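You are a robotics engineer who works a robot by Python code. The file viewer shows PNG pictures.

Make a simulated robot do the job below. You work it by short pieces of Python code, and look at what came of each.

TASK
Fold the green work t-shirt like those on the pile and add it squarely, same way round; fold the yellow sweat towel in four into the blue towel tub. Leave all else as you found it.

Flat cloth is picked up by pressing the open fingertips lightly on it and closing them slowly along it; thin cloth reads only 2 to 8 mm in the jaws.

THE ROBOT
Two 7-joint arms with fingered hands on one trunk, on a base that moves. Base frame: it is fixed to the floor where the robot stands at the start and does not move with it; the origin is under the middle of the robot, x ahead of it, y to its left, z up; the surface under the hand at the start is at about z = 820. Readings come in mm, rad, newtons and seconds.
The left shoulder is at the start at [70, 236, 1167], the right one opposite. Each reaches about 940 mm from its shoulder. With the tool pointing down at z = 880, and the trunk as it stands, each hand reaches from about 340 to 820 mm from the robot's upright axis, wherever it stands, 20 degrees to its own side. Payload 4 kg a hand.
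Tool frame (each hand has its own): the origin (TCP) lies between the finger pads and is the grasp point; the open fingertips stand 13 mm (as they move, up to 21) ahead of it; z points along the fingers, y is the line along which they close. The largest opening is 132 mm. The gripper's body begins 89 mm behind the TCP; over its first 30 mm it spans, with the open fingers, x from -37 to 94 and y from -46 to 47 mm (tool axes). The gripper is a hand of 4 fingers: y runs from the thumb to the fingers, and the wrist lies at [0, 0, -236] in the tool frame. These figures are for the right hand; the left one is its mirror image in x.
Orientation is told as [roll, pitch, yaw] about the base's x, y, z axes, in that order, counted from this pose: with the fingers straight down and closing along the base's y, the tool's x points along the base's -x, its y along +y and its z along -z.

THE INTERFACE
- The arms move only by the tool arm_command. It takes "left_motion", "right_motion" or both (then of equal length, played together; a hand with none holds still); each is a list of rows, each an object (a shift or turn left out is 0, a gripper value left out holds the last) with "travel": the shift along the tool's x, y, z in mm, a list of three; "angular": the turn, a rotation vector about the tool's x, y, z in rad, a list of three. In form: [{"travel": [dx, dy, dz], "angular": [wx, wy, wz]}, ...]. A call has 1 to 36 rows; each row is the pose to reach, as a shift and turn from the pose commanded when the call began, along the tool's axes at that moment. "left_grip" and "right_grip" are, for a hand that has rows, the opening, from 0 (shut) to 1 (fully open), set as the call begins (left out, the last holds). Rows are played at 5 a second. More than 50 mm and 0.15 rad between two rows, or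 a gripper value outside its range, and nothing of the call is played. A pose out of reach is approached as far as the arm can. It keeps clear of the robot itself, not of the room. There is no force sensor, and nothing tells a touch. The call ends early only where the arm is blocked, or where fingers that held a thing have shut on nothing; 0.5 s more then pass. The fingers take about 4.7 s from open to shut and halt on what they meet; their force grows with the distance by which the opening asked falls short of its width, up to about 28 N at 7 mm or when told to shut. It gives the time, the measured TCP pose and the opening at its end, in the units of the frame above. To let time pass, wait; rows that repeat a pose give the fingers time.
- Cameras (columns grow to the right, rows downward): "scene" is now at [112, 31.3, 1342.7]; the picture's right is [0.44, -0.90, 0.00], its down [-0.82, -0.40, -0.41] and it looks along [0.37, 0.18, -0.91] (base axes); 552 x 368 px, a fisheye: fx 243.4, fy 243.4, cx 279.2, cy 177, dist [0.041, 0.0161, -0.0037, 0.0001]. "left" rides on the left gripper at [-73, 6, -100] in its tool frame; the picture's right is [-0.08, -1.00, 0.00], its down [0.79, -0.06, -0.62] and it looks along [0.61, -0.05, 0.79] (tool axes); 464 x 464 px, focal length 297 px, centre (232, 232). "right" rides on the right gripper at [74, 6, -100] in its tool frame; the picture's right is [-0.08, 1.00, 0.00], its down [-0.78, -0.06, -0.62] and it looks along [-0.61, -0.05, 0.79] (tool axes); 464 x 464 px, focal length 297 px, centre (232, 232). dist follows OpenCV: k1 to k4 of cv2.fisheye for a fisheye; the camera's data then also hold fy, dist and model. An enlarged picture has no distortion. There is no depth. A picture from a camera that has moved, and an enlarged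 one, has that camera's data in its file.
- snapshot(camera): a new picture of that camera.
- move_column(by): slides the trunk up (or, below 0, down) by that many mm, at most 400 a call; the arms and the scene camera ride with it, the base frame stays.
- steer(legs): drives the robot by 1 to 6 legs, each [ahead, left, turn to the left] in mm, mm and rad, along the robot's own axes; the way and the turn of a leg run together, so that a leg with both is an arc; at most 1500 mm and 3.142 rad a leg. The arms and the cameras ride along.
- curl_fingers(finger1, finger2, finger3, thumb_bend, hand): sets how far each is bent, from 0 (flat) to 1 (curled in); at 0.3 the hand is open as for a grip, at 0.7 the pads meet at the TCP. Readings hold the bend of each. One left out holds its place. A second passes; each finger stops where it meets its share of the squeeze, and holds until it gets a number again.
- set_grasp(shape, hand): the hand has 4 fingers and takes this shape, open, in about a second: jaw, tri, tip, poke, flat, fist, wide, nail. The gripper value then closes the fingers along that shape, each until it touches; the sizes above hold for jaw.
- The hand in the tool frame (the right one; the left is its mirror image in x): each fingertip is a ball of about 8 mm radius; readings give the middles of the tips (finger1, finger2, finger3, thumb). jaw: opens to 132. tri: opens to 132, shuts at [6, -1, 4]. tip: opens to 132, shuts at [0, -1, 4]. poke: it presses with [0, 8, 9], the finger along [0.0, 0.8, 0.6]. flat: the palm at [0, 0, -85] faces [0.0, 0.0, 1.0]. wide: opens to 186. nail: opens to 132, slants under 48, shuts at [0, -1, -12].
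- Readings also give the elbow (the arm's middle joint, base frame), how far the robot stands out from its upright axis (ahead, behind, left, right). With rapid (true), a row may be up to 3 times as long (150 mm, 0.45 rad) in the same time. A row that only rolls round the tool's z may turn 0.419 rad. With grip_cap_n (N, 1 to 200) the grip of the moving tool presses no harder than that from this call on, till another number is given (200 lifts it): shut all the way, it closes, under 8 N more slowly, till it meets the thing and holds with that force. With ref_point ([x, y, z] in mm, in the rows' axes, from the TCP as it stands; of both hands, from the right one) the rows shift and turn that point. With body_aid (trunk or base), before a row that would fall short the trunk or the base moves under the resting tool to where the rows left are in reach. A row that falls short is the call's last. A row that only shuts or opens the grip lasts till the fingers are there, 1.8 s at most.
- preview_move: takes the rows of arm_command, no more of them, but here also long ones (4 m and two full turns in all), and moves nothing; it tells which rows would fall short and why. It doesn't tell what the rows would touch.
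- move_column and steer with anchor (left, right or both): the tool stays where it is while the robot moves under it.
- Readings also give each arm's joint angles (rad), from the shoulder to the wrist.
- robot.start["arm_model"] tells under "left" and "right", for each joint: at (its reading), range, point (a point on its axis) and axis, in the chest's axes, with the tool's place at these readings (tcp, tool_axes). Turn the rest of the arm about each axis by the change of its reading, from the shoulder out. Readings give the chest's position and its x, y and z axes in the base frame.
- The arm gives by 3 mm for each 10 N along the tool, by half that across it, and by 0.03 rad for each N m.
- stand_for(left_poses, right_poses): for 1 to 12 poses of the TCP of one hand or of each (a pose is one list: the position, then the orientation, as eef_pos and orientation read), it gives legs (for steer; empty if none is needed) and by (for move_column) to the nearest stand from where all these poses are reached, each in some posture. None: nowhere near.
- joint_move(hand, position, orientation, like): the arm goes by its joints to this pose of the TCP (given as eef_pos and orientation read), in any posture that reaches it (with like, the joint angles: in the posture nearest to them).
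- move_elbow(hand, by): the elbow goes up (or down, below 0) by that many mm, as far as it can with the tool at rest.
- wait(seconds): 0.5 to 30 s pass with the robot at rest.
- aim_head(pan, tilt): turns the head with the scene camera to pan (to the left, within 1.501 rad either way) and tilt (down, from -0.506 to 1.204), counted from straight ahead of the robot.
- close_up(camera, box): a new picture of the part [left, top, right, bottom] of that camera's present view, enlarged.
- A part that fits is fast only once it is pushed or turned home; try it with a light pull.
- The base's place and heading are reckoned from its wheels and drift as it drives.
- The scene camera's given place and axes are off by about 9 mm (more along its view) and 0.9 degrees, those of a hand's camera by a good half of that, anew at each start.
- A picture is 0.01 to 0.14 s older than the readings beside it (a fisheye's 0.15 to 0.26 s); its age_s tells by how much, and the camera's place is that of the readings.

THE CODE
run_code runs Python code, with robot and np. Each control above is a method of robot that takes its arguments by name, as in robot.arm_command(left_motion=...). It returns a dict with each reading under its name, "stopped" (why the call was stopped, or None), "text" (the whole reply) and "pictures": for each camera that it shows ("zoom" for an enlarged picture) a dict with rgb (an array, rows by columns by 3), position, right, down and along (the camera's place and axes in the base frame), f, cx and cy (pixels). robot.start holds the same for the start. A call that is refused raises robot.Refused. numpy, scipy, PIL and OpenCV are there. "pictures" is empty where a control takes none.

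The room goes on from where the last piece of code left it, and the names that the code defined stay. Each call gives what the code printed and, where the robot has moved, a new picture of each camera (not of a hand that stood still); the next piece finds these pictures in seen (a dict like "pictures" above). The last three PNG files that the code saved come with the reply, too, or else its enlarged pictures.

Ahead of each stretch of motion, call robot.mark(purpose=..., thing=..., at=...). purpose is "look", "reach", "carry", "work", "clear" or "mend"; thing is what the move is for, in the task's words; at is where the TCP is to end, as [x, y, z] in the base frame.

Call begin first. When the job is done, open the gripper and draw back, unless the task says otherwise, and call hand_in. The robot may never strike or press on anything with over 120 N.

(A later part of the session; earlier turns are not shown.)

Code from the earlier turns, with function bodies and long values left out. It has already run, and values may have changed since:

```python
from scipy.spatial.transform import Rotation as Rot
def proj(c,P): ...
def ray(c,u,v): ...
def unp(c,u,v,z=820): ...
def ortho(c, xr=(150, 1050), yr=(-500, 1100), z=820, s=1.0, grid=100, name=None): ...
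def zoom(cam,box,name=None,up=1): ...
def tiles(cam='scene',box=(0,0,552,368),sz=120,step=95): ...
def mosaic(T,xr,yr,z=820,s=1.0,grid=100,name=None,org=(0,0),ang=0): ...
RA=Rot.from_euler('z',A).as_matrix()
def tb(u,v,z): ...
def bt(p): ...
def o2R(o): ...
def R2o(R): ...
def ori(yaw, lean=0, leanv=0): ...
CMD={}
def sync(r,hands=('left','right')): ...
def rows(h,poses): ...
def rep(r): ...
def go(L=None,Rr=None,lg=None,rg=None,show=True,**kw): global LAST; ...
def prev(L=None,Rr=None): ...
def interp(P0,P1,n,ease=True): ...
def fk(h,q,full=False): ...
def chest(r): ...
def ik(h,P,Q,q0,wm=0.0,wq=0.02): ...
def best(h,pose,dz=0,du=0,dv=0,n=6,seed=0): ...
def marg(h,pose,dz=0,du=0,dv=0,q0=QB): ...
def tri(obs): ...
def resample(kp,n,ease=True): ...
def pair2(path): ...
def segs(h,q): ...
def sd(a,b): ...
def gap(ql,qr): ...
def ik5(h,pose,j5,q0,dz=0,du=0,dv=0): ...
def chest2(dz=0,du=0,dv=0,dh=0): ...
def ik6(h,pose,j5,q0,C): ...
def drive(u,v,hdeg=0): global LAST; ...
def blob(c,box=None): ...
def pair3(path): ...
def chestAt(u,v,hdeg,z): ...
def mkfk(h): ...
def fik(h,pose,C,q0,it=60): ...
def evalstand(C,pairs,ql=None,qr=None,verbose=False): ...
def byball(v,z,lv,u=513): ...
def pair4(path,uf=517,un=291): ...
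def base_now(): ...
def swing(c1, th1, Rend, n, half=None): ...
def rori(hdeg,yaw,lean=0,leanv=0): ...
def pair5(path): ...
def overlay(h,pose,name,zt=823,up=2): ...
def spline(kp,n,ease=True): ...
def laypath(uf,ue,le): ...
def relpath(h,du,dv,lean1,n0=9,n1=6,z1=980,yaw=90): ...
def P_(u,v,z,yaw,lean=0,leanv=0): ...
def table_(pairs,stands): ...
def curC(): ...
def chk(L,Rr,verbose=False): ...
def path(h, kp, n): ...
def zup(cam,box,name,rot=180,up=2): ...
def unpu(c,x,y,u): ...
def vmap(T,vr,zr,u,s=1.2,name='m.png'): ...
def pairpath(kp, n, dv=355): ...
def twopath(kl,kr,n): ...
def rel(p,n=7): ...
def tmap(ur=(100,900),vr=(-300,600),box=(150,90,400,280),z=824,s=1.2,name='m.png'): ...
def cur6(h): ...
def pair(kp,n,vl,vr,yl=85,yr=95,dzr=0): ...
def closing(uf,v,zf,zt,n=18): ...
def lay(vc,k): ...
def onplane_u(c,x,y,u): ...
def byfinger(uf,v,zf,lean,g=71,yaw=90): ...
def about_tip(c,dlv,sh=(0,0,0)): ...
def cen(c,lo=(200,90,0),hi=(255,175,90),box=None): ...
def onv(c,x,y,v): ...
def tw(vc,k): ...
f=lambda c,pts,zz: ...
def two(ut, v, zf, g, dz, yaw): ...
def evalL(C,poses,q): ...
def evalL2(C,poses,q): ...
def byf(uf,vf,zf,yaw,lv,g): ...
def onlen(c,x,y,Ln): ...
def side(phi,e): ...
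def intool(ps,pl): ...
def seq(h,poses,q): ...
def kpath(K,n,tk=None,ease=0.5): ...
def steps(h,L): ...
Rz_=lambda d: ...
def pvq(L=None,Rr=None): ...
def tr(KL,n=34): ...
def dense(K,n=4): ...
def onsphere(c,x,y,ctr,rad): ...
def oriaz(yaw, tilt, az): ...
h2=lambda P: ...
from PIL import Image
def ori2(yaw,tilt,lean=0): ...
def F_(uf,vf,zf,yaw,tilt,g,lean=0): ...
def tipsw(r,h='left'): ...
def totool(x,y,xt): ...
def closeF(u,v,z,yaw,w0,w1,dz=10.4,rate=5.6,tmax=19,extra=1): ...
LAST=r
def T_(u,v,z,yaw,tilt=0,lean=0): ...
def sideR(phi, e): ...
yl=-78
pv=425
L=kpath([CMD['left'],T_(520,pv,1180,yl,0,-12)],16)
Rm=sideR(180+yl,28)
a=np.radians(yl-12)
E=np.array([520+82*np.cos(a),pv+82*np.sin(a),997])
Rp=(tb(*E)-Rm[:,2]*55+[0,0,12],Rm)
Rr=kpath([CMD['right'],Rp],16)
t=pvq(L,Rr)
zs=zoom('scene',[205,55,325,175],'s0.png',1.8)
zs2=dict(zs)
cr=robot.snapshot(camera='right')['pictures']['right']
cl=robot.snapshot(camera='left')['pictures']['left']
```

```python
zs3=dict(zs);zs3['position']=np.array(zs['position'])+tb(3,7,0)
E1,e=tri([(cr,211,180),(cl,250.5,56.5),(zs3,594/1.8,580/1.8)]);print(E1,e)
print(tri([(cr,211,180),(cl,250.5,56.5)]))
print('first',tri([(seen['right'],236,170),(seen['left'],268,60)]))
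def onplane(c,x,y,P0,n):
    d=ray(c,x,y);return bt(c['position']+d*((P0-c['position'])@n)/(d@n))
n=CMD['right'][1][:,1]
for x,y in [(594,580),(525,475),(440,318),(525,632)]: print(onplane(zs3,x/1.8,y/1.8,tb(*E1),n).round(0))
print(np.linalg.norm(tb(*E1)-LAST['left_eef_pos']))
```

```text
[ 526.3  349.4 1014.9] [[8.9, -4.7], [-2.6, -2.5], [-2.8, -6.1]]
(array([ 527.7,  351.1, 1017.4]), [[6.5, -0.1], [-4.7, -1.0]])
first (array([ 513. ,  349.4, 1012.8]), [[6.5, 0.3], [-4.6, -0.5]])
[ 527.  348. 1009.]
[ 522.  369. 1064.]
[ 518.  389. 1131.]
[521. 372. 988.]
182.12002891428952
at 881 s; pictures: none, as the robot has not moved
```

```python
Rm=CMD['right'][1]
Rr=interp(CMD['right'],(tb(519.5,370,1023),Rm),7)
t=pvq(None,Rr);print(steps('right',Rr),t)
robot.mark(purpose='mend',thing='yellow sweat towel',at=Rr[-1][0].tolist())
r=go(None,Rr);print(tipsw(r,'right'))
zs=zoom('scene',[240,80,310,150],'s0.png',1.5)
zr=zoom('right',[100,100,364,364],'r0.png',1.5)
```

```text
(np.float64(13.5), 0.0) every row is in reach
t 883.1 stopped None
left uvz [ 519.5  426.6 1180.3] err [-0.5  1.6  0.3] rot [-0.001 -0.     0.003] w 16.7 bend [0.67, 0.7, 0.67, 0.7]
   tips [[-23.4, 12.6, 5.1], [0.0, 9.1, 4.1], [22.8, 12.6, 6.5], [0.1, -9.4, 3.1]] j [2.473, 0.422, -2.316, 1.861, -0.785, 0.67, -2.998]
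right uvz [ 519.3  371.1 1023.4] err [-0.2  1.1  0.4] rot [ 0.    -0.002  0.001] w 44.4 bend [0.57, 0.57, 0.57, 0.56]
   tips [[23.1, 30.1, 5.0], [0.1, 30.0, 5.0], [-22.7, 29.1, 5.2], [-0.4, -31.5, 3.1]] j [1.424, 0.635, -1.745, 1.567, -0.504, 0.665, -0.634]
[[491.3, 358.6, 1000.6], [489.1, 369.1, 1020.9], [487.7, 380.0, 1040.9], [549.5, 380.6, 1022.4]]
at 884 s; pictures: scene, right, s0.png, r0.png
```

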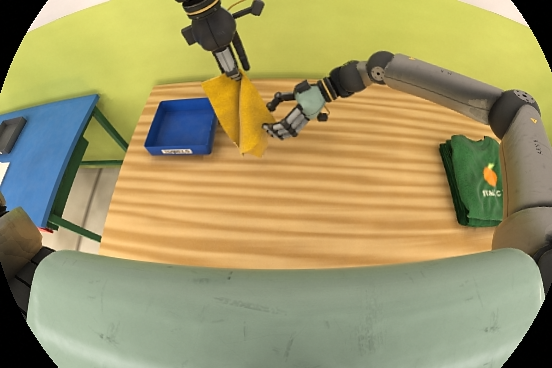

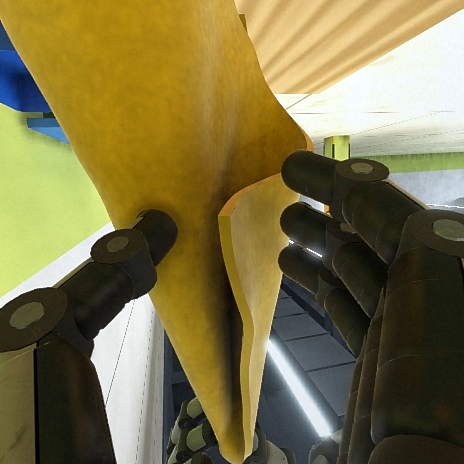

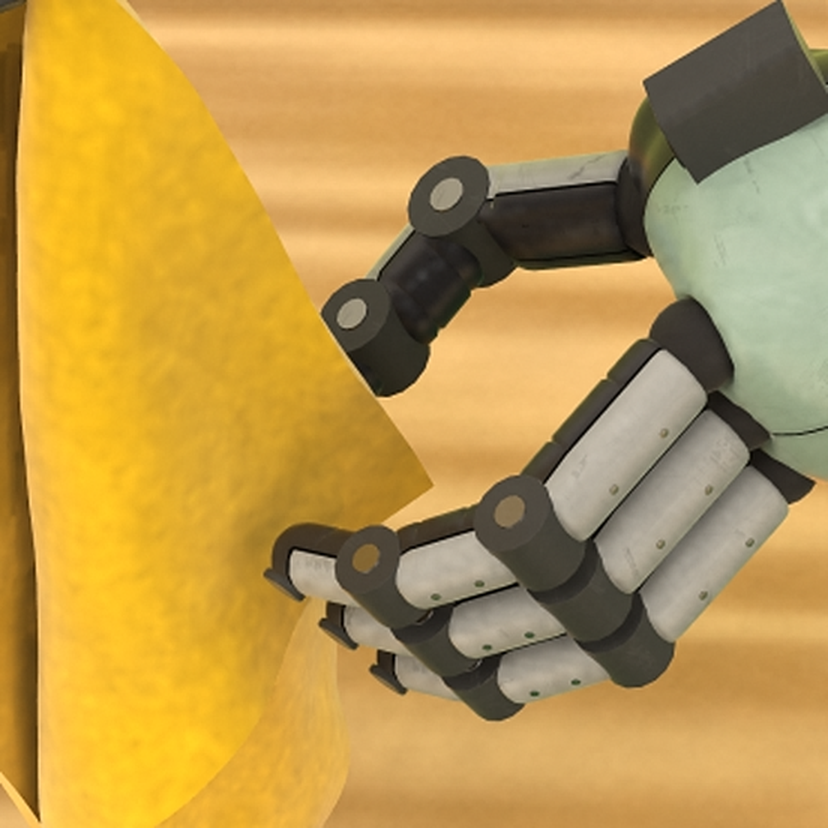

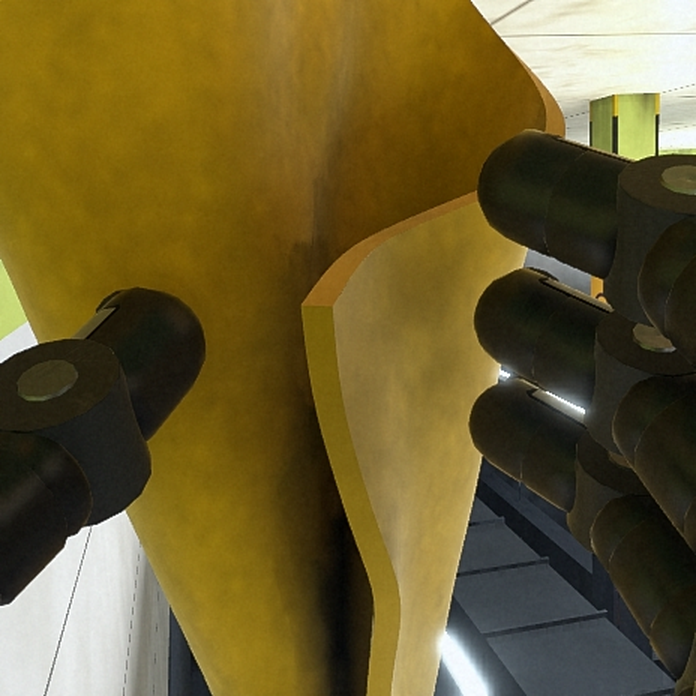

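```python
robot.mark(purpose='mend',thing='yellow sweat towel',at=CMD['right'][0].tolist())
r=robot.curl_fingers(thumb_bend=0.74,finger2=0.74,finger1=0.66,finger3=0.66,hand='right');LAST=r;rep(r)
zs=zoom('scene',[240,80,310,150],'s0.png',1.5)
zr=zoom('right',[100,100,364,364],'r0.png',1.5)
```

```text
t 884.7 stopped None
left uvz [ 519.5  426.7 1180.3] err [-0.5  1.7  0.3] rot [-0.001 -0.     0.003] w 16.7 bend [0.67, 0.7, 0.67, 0.7]
   tips [[-23.4, 12.6, 5.1], [0.0, 9.1, 4.1], [22.8, 12.6, 6.5], [0.1, -9.4, 3.1]] j [2.473, 0.421, -2.316, 1.861, -0.785, 0.67, -2.998]
right uvz [ 519.4  371.1 1023.4] err [-0.1  1.1  0.4] rot [ 0.    -0.002  0.001] w 18.4 bend [0.66, 0.68, 0.66, 0.7]
   tips [[22.7, 14.6, 4.7], [0.2, 10.5, 3.7], [-23.3, 14.8, 5.3], [0.1, -8.9, 3.3]] j [1.424, 0.635, -1.745, 1.566, -0.504, 0.665, -0.634]
at 885 s; pictures: scene, right, s0.png, r0.png
```

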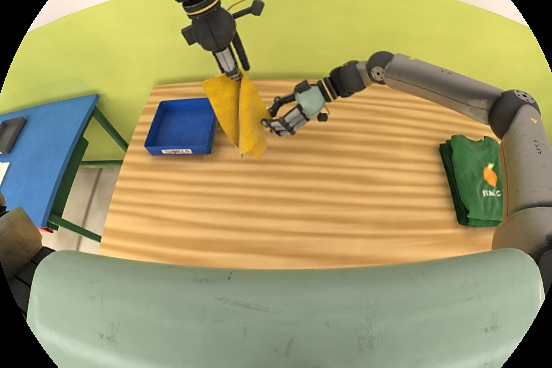

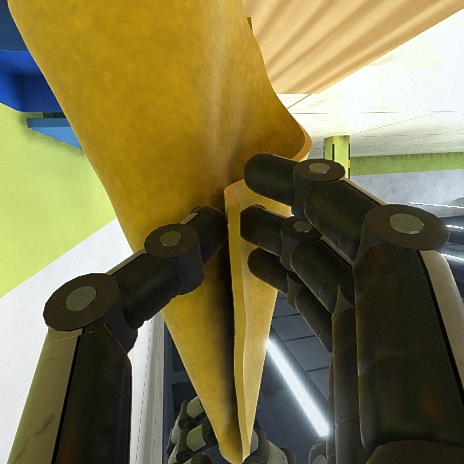

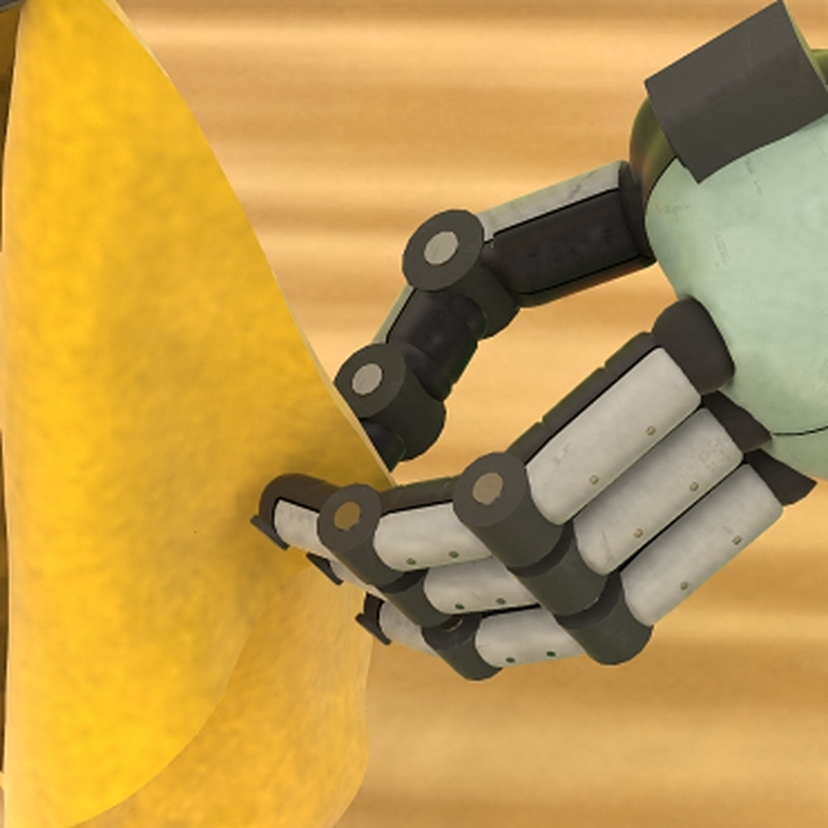

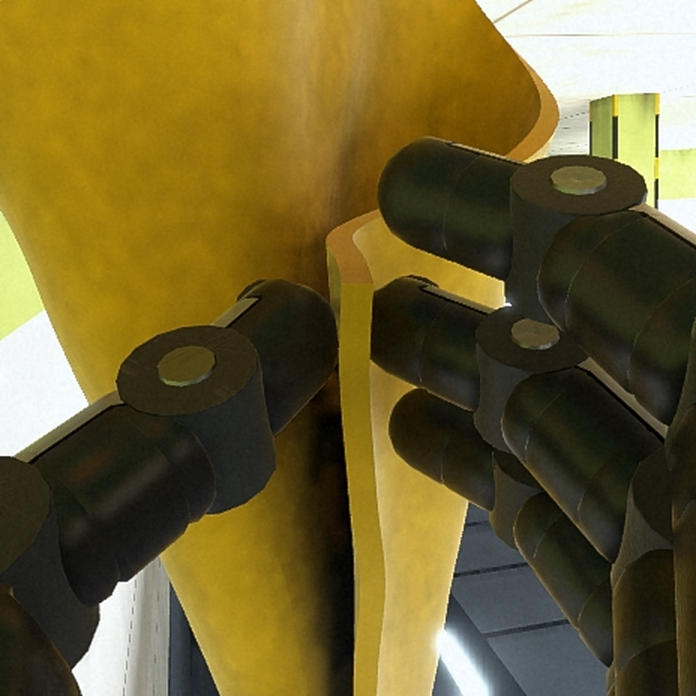

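```python
from scipy.spatial.transform import Slerp
def slerp(R0_,R1_,t): return Slerp([0,1],Rot.from_matrix([R0_,R1_]))(t).as_matrix()
pl0=bt(CMD['left'][0]);pr0=bt(CMD['right'][0]);m0=(pl0+pr0)/2;d0=pl0-pr0
th0=np.arctan2(d0[2],d0[1]);l0=np.linalg.norm(d0);print(np.degrees(th0),l0)
def swap(m1,th1,RL,RR,n=24,l1=163):
    L=[];Rr=[]
    for i in range(1,n+1):
        t=i/n;t=.5*t+.5*(3*t*t-2*t**3)
        th=th0+(np.radians(th1)-th0)*t;l=l0+(l1-l0)*t-14*np.sin(np.pi*t);m=m0+(np.array(m1)-m0)*t
        d=np.array([0,np.cos(th),np.sin(th)])*l/2
        L.append((tb(*(m+d)),slerp(CMD['left'][1],RL,t)));Rr.append((tb(*(m-d)),slerp(CMD['right'][1],RR,t)))
    return L,Rr
for yl,lv in((-60,55),(-70,55),(-78,55),(-50,55)):
    RL=ori(yl,0,lv);RR=ori(90,-8,-12)
    L,Rr=swap([520,325,1150],-64,RL,RR)
    print(yl,steps('left',L),steps('right',Rr),pvq(L,Rr),chk(L,Rr))
print(bt(L[-1][0]),bt(Rr[-1][0]))
```

```text
70.69369965939964 166.35579340678217
-60 (np.float64(8.9), 0.043) (np.float64(12.8), 0.048) every row is in reach (np.float64(6.776769075914981e-13), np.float64(0.021848250414405523), 216)
-70 (np.float64(8.9), 0.04) (np.float64(12.8), 0.048) every row is in reach (np.float64(3.214627020866373), np.float64(0.0), 216)
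-78 (np.float64(8.9), 0.039) (np.float64(12.8), 0.048) left hand would fall short: (row 12: joint 3, 7 at its end (1 is at the shoulder); short by 7.0 mm and 0.035 rad; another posture of the arm reaches the last pose; with body_aid the robot lo (np.float64(10.291319839271491), np.float64(0.0), 216)
-50 (np.float64(8.9), 0.047) (np.float64(12.8), 0.048) every row is in reach (np.float64(6.776769075914981e-13), np.float64(0.03823694164895075), 216)
[ 520.          360.72724846 1076.74828523] [ 520.          289.27275154 1223.25171477]
at 891 s; pictures: scene
```

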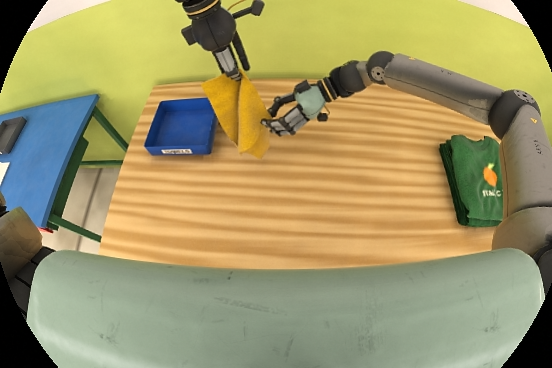

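```python
L,Rr=swap([520,325,1150],-64,ori(-62,0,55),ori(90,-8,-12),n=20)
t=pvq(L,Rr);print(steps('left',L),steps('right',Rr),t)
if 'every row' in t:
    robot.mark(purpose='mend',thing='yellow sweat towel',at=Rr[-1][0].tolist())
    r=go(L,Rr)
    zs=zoom('scene',[210,30,350,170],'s0.png',1.8)
```

```text
(np.float64(10.7), 0.051) (np.float64(15.4), 0.057) every row is in reach
t 898.5 stopped None
left uvz [ 519.2  362.7 1076.8] err [-0.8  2.   0.1] rot [-0.002 -0.004  0.001] w 16.7 bend [0.67, 0.7, 0.67, 0.7]
   tips [[-23.4, 12.6, 5.1], [0.0, 9.1, 4.1], [22.8, 12.6, 6.5], [0.1, -9.4, 3.1]] j [1.899, 0.81, -2.224, 1.899, -0.183, 0.459, -2.896]
right uvz [ 519.6  290.8 1223.6] err [-0.4  1.5  0.3] rot [-0.001 -0.002  0.001] w 18.7 bend [0.66, 0.69, 0.66, 0.7]
   tips [[22.7, 14.6, 4.7], [0.2, 10.5, 3.7], [-23.3, 14.8, 5.3], [0.1, -8.9, 3.3]] j [2.243, 0.443, -1.824, 1.773, -1.229, 0.511, -0.192]
at 899 s; pictures: scene, right, left, s0.png
```

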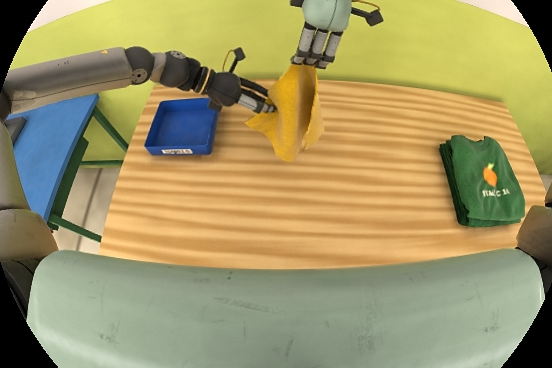

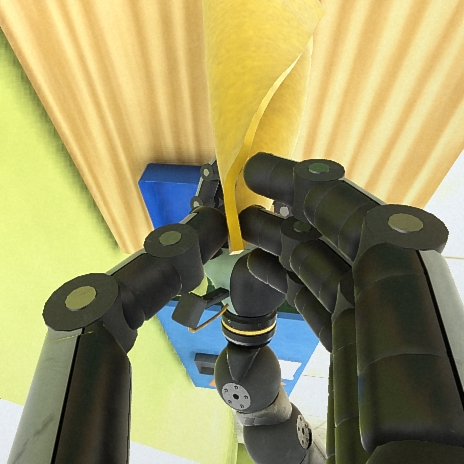

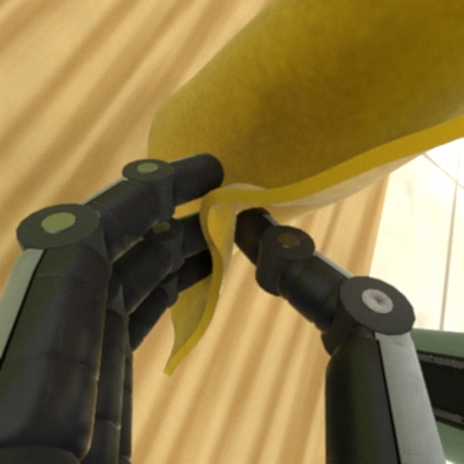

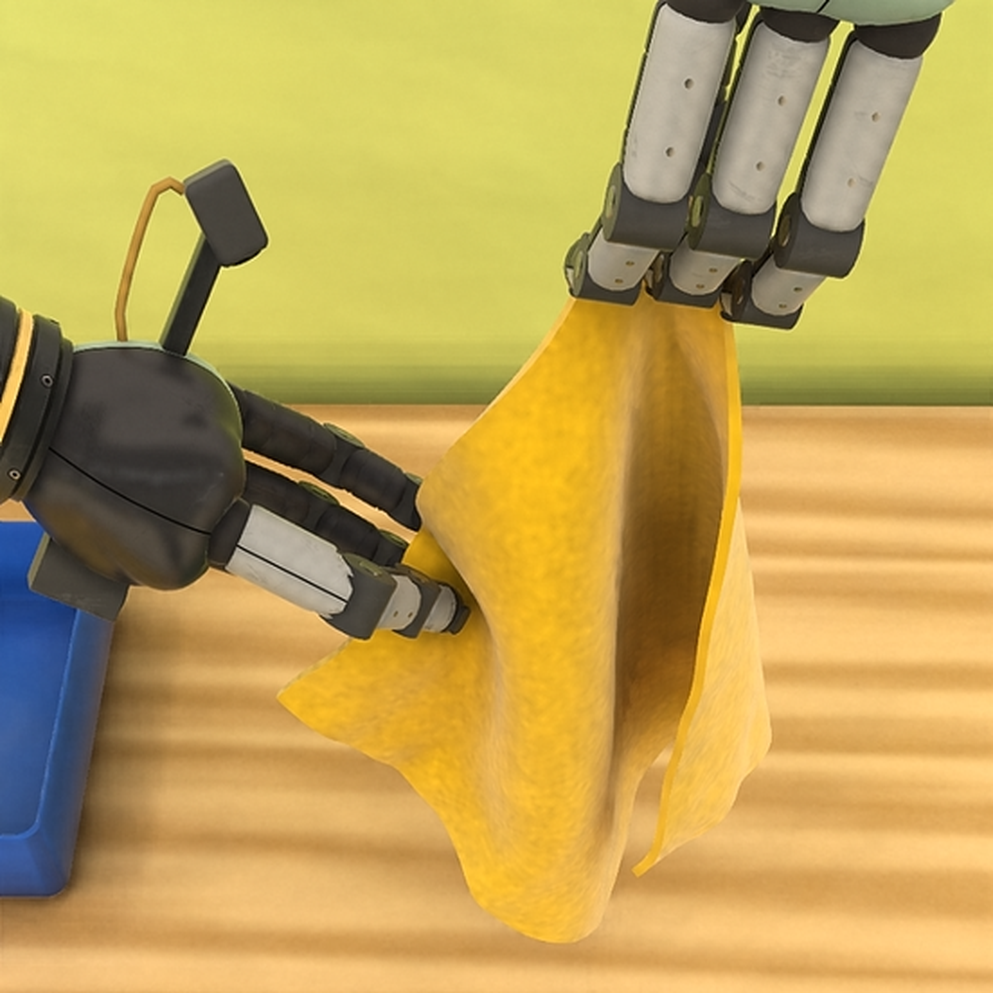

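```python
p0,R0_=CMD['left']
K=[CMD['left'],(p0-R0_[:,2]*3,R0_),(tb(520,420,1095),ori(-45,0,56)),(tb(520,465,1075),ori(20,0,59)),(tb(520,465,1045),ori(90,0,62))]
L=kpath(K,30,[0,.13,.36,.66,1],ease=0.1)
t=pvq(L);print(steps('left',L),t)
if 'every row' in t and steps('left',L)[1]<0.15:
    robot.mark(purpose='mend',thing='yellow sweat towel',at=L[-1][0].tolist())
    r=go(L,lg=0.33)
    zs=zoom('scene',[210,30,350,170],'s0.png',1.8)
```

```text
(np.float64(11.4), 0.146) every row is in reach
t 907.7 stopped None
left uvz [ 519.8  466.3 1045.8] err [-0.2  1.3  0.8] rot [-0.007  0.001  0.003] w 42.3 bend [0.57, 0.57, 0.57, 0.57]
   tips [[-22.5, 29.3, 5.1], [-0.1, 30.3, 4.3], [23.0, 29.5, 6.1], [0.0, -31.3, 3.1]] j [1.506, 1.1, -1.829, 1.787, -0.44, 0.681, -0.599]
right uvz [ 519.8  291.1 1223.7] err [-0.2  1.9  0.4] rot [-0.001 -0.002  0.001] w 18.7 bend [0.66, 0.69, 0.66, 0.7]
   tips [[22.7, 14.6, 4.7], [0.2, 10.5, 3.7], [-23.3, 14.8, 5.3], [0.1, -8.9, 3.3]] j [2.241, 0.443, -1.824, 1.77, -1.229, 0.511, -0.194]
at 908 s; pictures: scene, left, s0.png
```

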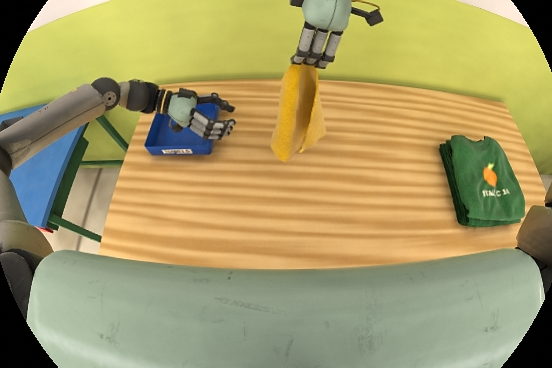

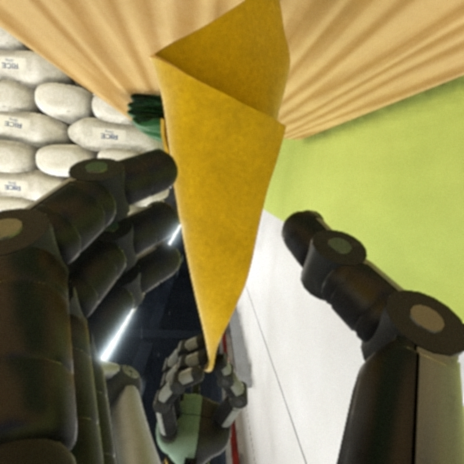

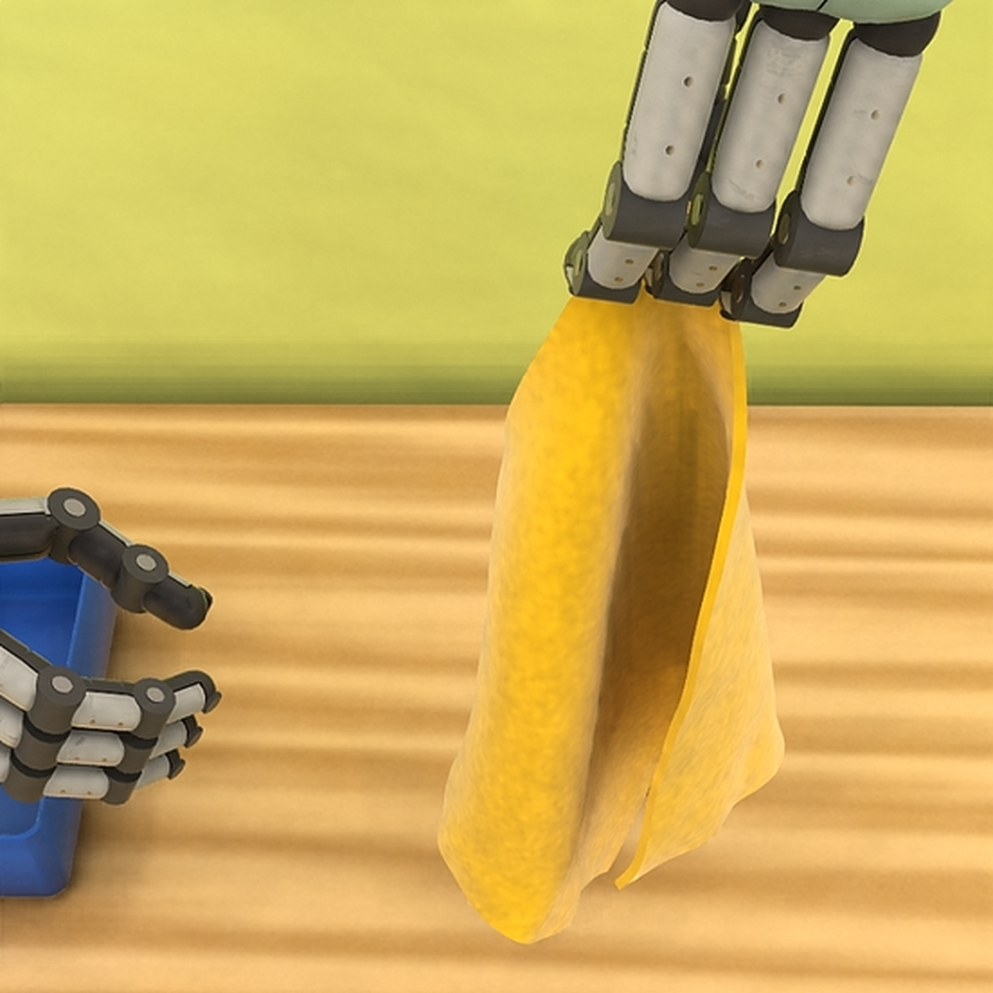

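```python
cr=robot.snapshot(camera='right')['pictures']['right'];cl=robot.snapshot(camera='left')['pictures']['left']
Image.fromarray(cr['rgb']).resize((928,928),Image.LANCZOS).save('r0.png')
Image.fromarray(cl['rgb']).resize((928,928),Image.LANCZOS).save('l0.png')
pin=np.array(LAST['right_eef_pos'])
for nm,(x,y) in [('D',(283,127)),('lobe',(153,56))]:
    d=ray(cl,x,y)
    for s in range(180,320,20):
        P=cl['position']+d*s;print(nm,s,bt(P).round(0),round(np.linalg.norm(P-pin)))
```

```text
D 180 [547. 414. 996.] 260
D 200 [551. 394. 993.] 255
D 220 [555. 375. 989.] 251
D 240 [559. 356. 986.] 249
D 260 [562. 336. 983.] 249
D 280 [566. 317. 979.] 250
D 300 [570. 298. 976.] 253
lobe 180 [476. 422. 968.] 290
lobe 200 [472. 403. 962.] 289
lobe 220 [468. 385. 955.] 289
lobe 240 [463. 366. 949.] 290
lobe 260 [459. 348. 943.] 293
lobe 280 [455. 330. 936.] 297
lobe 300 [451. 311. 930.] 303
at 910 s; pictures: r0.png, l0.png
```

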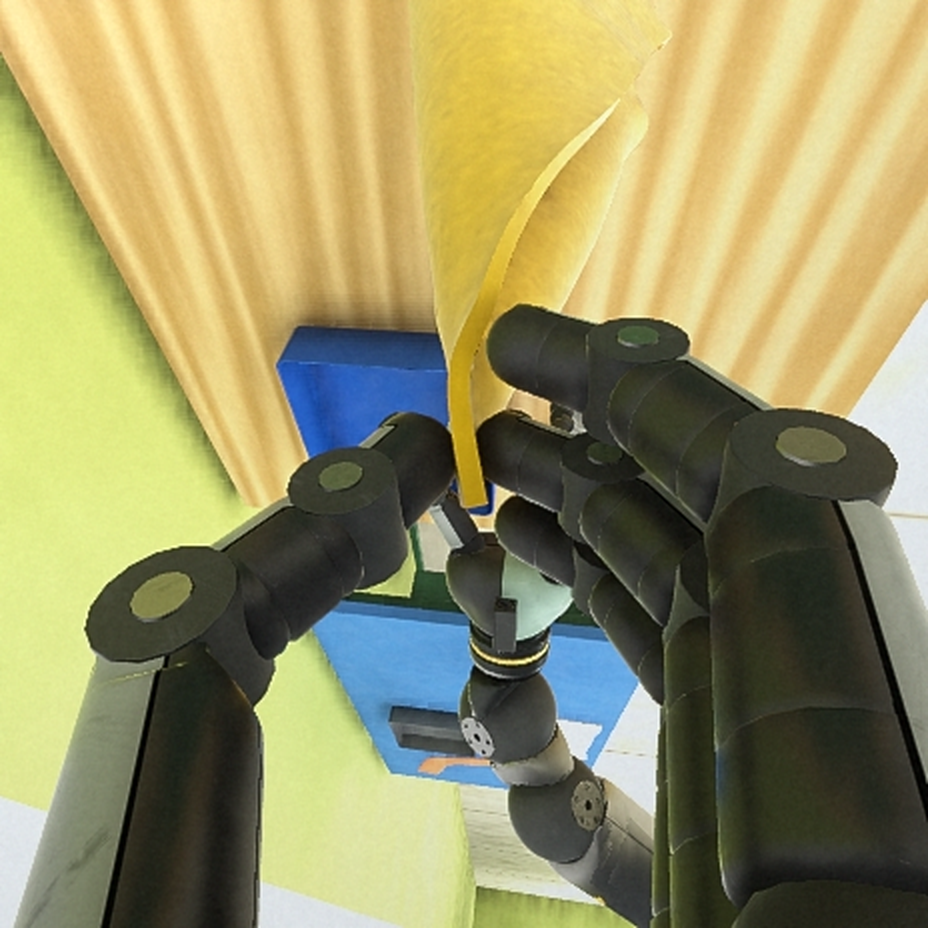

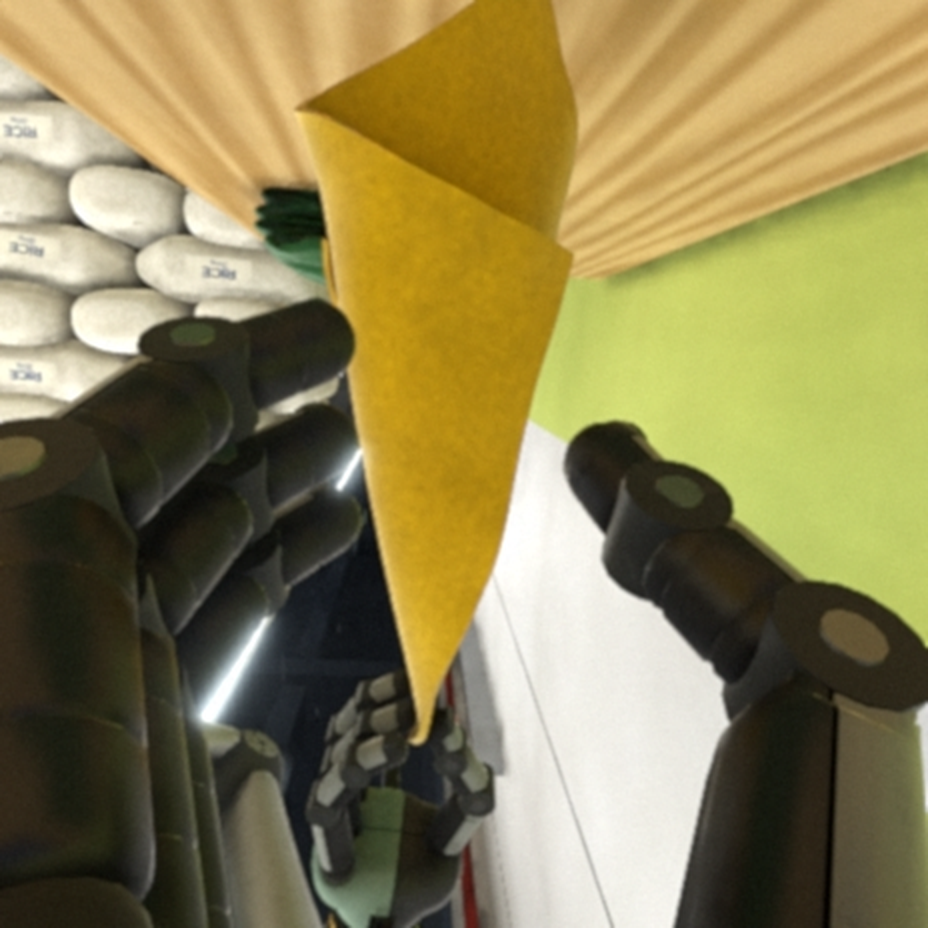

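```python
Rr=kpath([CMD['right'],P_(565,325,1225,185,-8,-8)],18,ease=0.8)
t=pvq(None,Rr);print(steps('right',Rr),t)
if 'every row' in t and steps('right',Rr)[1]<0.15:
    robot.mark(purpose='mend',thing='yellow sweat towel',at=Rr[-1][0].tolist())
    r=go(None,Rr)
    zs=zoom('scene',[210,30,350,170],'s0.png',1.8)
    cl=robot.snapshot(camera='left')['pictures']['left']
    Image.fromarray(cl['rgb']).resize((928,928),Image.LANCZOS).save('l0.png')
```

```text
(np.float64(4.5), 0.129) every row is in reach
t 915.0 stopped None
left uvz [ 519.6  466.3 1045.7] err [-0.4  1.3  0.7] rot [-0.007  0.001  0.003] w 42.3 bend [0.57, 0.57, 0.57, 0.57]
   tips [[-22.5, 29.3, 5.1], [-0.1, 30.3, 4.3], [23.0, 29.5, 6.1], [0.0, -31.3, 3.1]] j [1.536, 1.094, -1.871, 1.789, -0.414, 0.682, -0.586]
right uvz [ 564.3  325.9 1225.5] err [-0.7  0.9  0.5] rot [-0.005 -0.002 -0.003] w 18.5 bend [0.66, 0.68, 0.66, 0.7]
   tips [[22.7, 14.6, 4.7], [0.0, 10.8, 4.5], [-23.3, 14.8, 5.3], [0.1, -8.9, 3.3]] j [2.377, 0.18, -2.114, 1.552, -1.005, 0.686, -1.817]
at 916 s; pictures: scene, right, s0.png, l0.png
```

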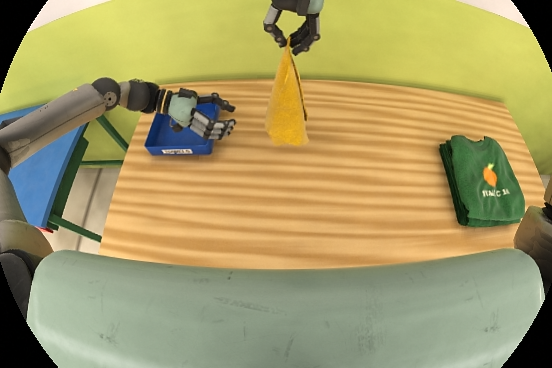

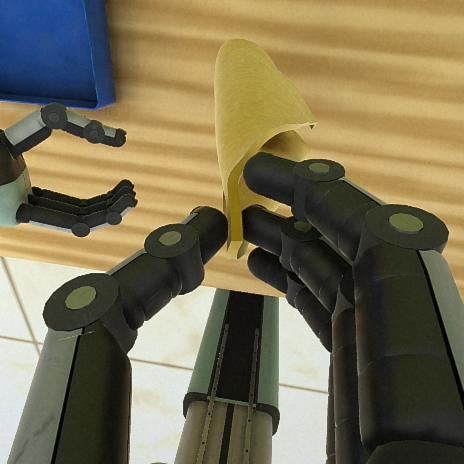

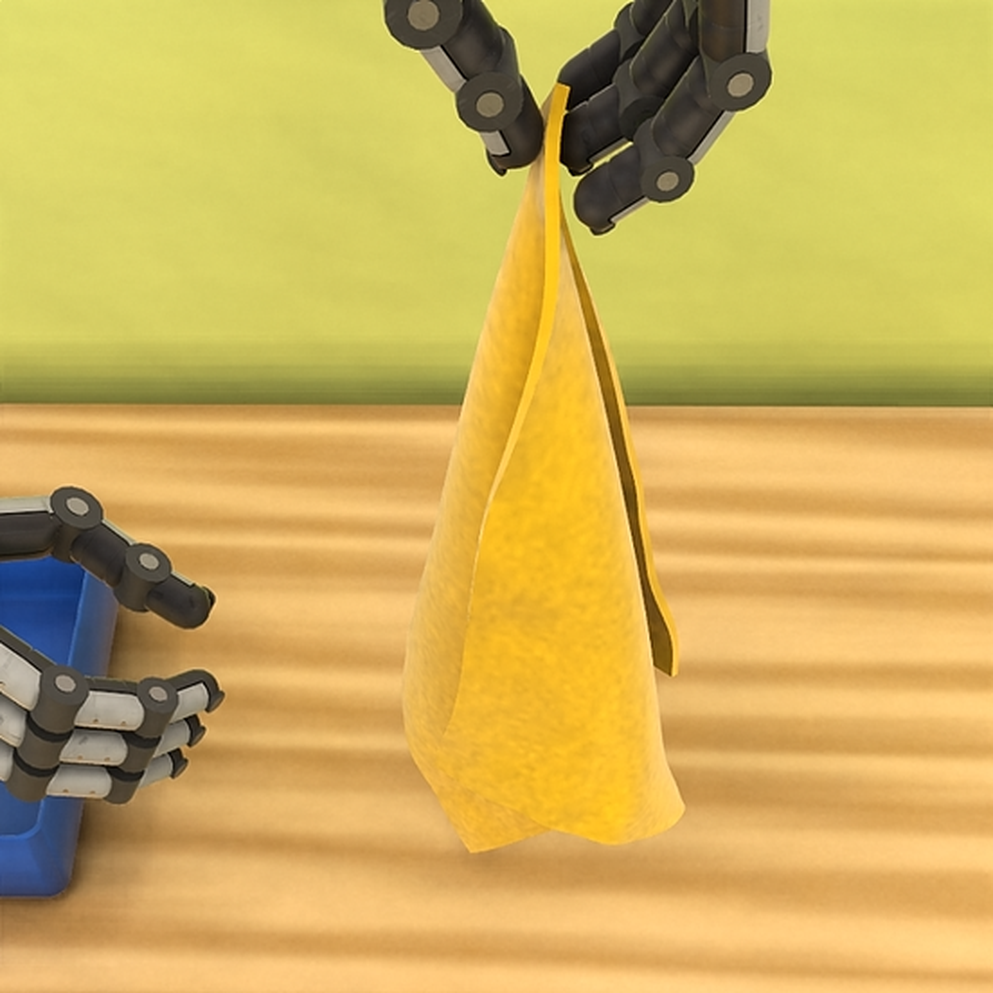

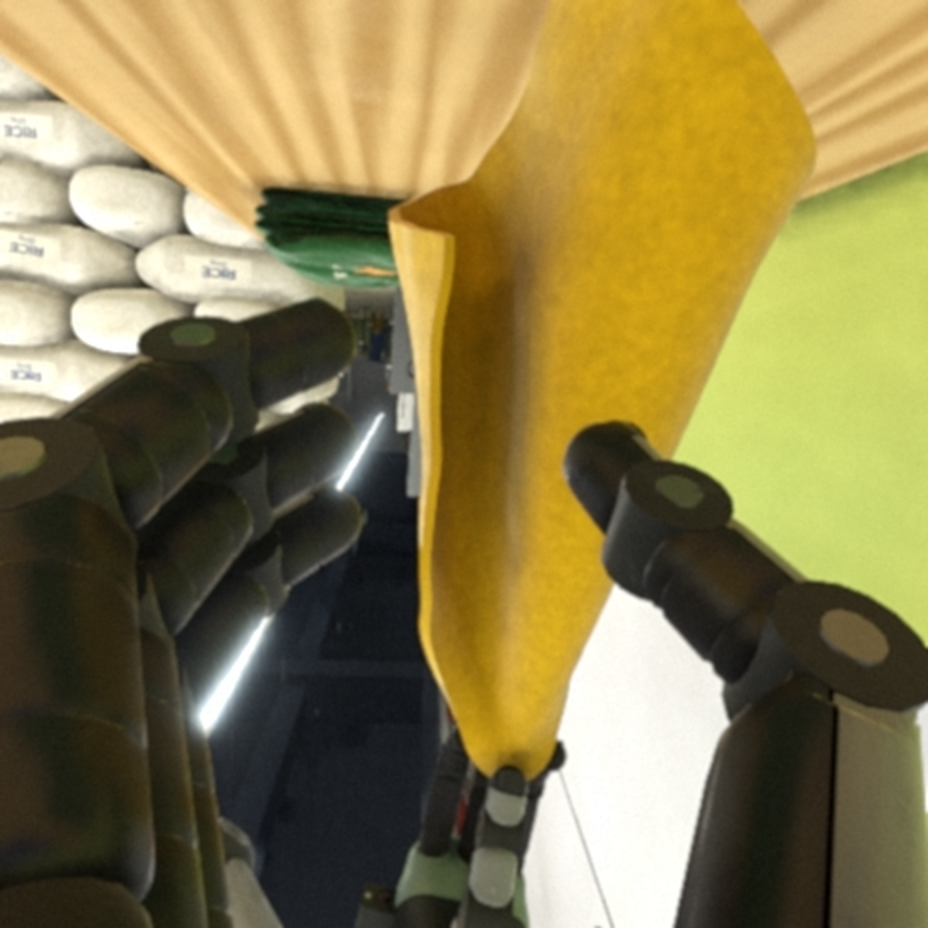

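```python
zs3=dict(zs);zs3['position']=np.array(zs['position'])+tb(5,7,0)
for q in tipsw(LAST,'left'): print(q,(proj(zs3,tb(*q))*1.8).round(0))
D1,e=tri([(cl,223.5,117),(zs3,440/1.8,757/1.8)]);print(D1,e,np.linalg.norm(tb(*D1)-LAST['right_eef_pos']))
print(tri([(cl,218,180),(zs3,462/1.8,665/1.8)]))
print(tri([(cl,216,240),(zs3,478/1.8,565/1.8)]))
print(tri([(cl,197,105),(zs3,620/1.8,843/1.8)]))
zs=zoom('scene',[255,105,320,155],'s0.png',1.6)
```

```text
[490.3, 472.1, 1023.4] [162. 741.]
[489.4, 462.4, 1043.7] [177. 709.]
[490.2, 450.1, 1063.3] [200. 673.]
[551.0, 463.6, 1044.2] [185. 587.]
[512.7 363.3 983. ] [[-1.2, -1.2], [0.2, -1.5]] 250.73035844950354
(array([ 515.1,  353.2, 1031. ]), [[3.3, 3.3], [0.1, 5.2]])
(array([ 517.1,  345.8, 1081.4]), [[3.8, 4.3], [1.2, 7.5]])
(array([485.3, 285.9, 958.7]), [[-2.1, -2.0], [0.6, -3.3]])
at 918 s; pictures: s0.png
```

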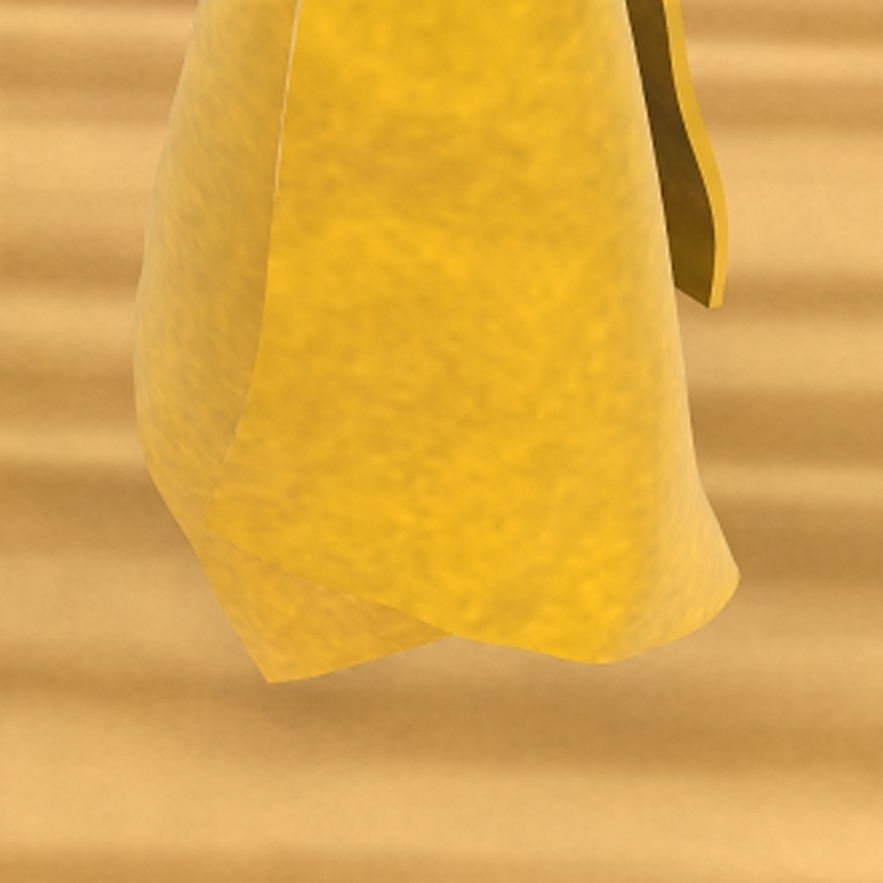

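```python
K=[CMD['left'],P_(514,400,1018,90,0,68),P_(511,345,1000,90,0,70)]
L=kpath(K,10,[0,.55,1])
t=pvq(L);print(steps('left',L),t)
if 'every row' in t:
    robot.mark(purpose='mend',thing='yellow sweat towel',at=L[-1][0].tolist())
    r=go(L);print(tipsw(r))
    zs=zoom('scene',[240,95,320,165],'s0.png',1.5)
    zl=zoom('left',[100,100,364,364],'l0.png',1.5)
```

```text
(np.float64(15.9), 0.024) every row is in reach
t 922.4 stopped None
left uvz [ 511.1  345.6 1000.1] err [0.1 0.6 0.1] rot [-0.    -0.005 -0.005] w 42.3 bend [0.57, 0.57, 0.57, 0.57]
   tips [[-22.5, 29.3, 5.1], [-0.1, 30.3, 4.3], [23.0, 29.5, 6.1], [0.0, -31.3, 3.1]] j [1.29, 0.867, -1.796, 1.745, -0.187, 0.527, -0.557]
right uvz [ 564.3  325.8 1225.5] err [-0.7  0.8  0.5] rot [-0.005 -0.002 -0.003] w 18.4 bend [0.66, 0.68, 0.66, 0.7]
   tips [[22.7, 14.6, 4.7], [0.0, 10.8, 4.5], [-23.3, 14.8, 5.3], [0.1, -8.9, 3.3]] j [2.377, 0.178, -2.114, 1.552, -1.005, 0.686, -1.817]
[[481.9, 348.7, 977.1], [480.8, 341.8, 998.4], [481.5, 332.2, 1019.5], [542.4, 342.6, 999.2]]
at 923 s; pictures: scene, left, s0.png, l0.png
```

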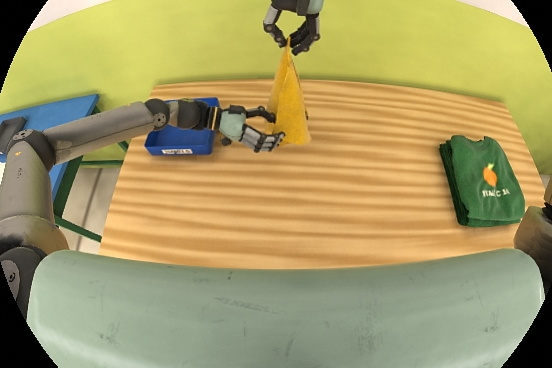

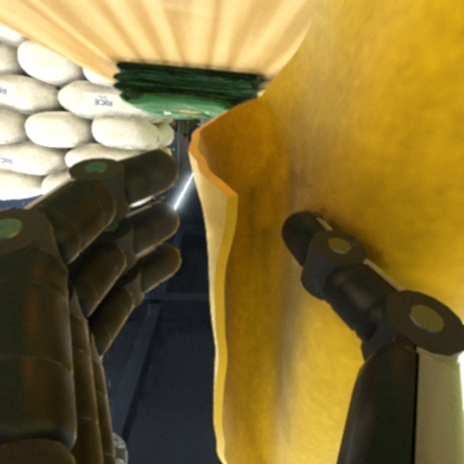

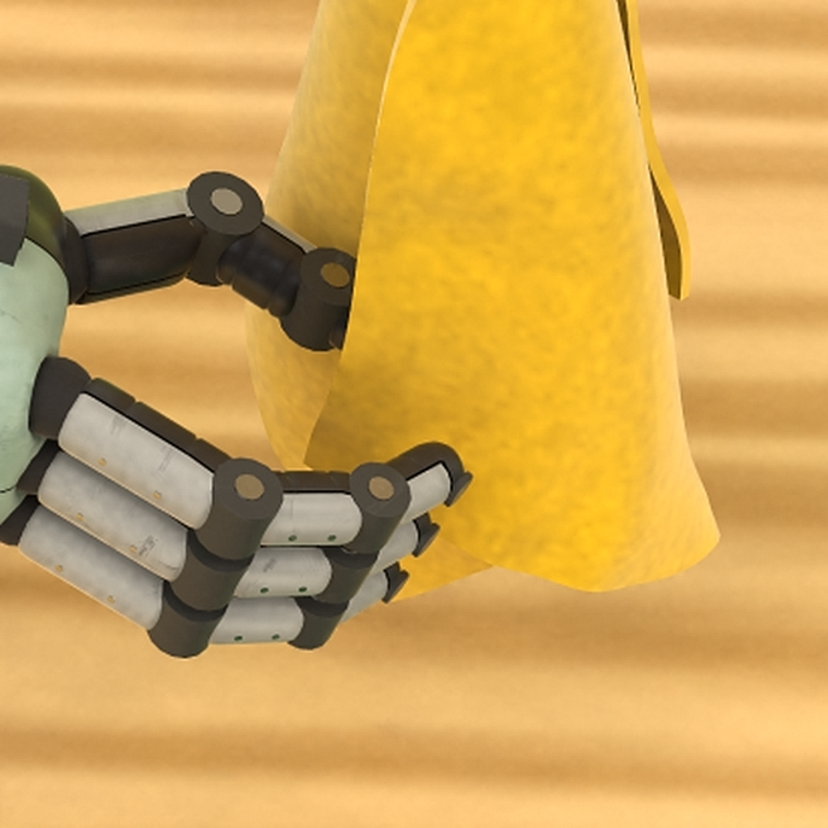

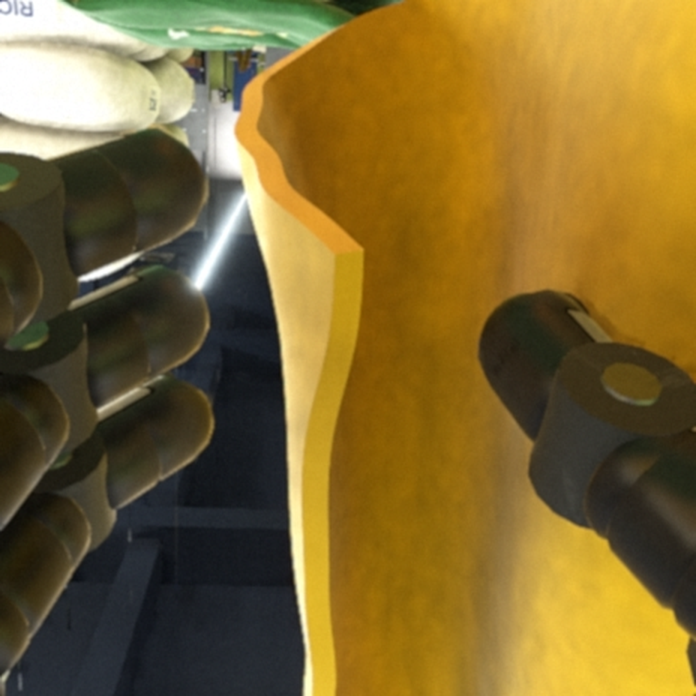

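```python
robot.mark(purpose='mend',thing='yellow sweat towel',at=CMD['left'][0].tolist())
r=robot.curl_fingers(thumb_bend=0.74,finger2=0.74,finger1=0.66,finger3=0.66,hand='left');LAST=r;rep(r)
zl=zoom('left',[100,100,364,364],'l0.png',1.3)
pl0=bt(CMD['left'][0]);pr0=bt(CMD['right'][0]);m0=(pl0+pr0)/2;d0=pl0-pr0;l0=np.linalg.norm(d0);print(l0)
n=22;L=[];Rr=[];m1=np.array([435,340,1110.]);d1=np.array([0,1.,0]);RL=ori(90,-6,6);RR=ori(90,-6,-6)
ax=np.cross(d0/l0,d1);an=np.arccos(d0@d1/l0);ax/=np.linalg.norm(ax)
for i in range(1,n+1):
    t=i/n;t=.4*t+.6*(3*t*t-2*t**3)
    d=Rot.from_rotvec(ax*an*t).apply(d0/l0)*(l0+(229-l0)*t-6*np.sin(np.pi*t))/2;m=m0+(m1-m0)*t+[0,0,25*np.sin(np.pi*t)]
    L.append((tb(*(m+d)),slerp(CMD['left'][1],RL,t)));Rr.append((tb(*(m-d)),slerp(CMD['right'][1],RR,t)))
print(steps('left',L),steps('right',Rr),pvq(L,Rr),chk(L,Rr))
```

```text
t 924.1 stopped None
left uvz [ 511.   345.8 1000.2] err [0.  0.8 0.2] rot [-0.    -0.005 -0.005] w 17.7 bend [0.66, 0.69, 0.65, 0.7]
   tips [[-22.9, 15.1, 5.6], [-0.7, 10.4, 4.8], [23.3, 15.2, 6.9], [0.0, -7.6, 2.3]] j [1.29, 0.867, -1.796, 1.745, -0.187, 0.527, -0.557]
right uvz [ 564.3  325.8 1225.5] err [-0.7  0.8  0.5] rot [-0.005 -0.002 -0.003] w 18.4 bend [0.66, 0.68, 0.66, 0.7]
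   tips [[22.7, 14.6, 4.7], [0.0, 10.8, 4.5], [-23.3, 14.8, 5.3], [0.1, -8.9, 3.3]] j [2.377, 0.178, -2.114, 1.552, -1.005, 0.686, -1.817]
232.25201829047683
(np.float64(11.7), 0.066) (np.float64(13.6), 0.098) every row is in reach (np.float64(1.183628516889736e-12), np.float64(0.28902734719930834), 242)
at 925 s; pictures: scene, left, l0.png
```

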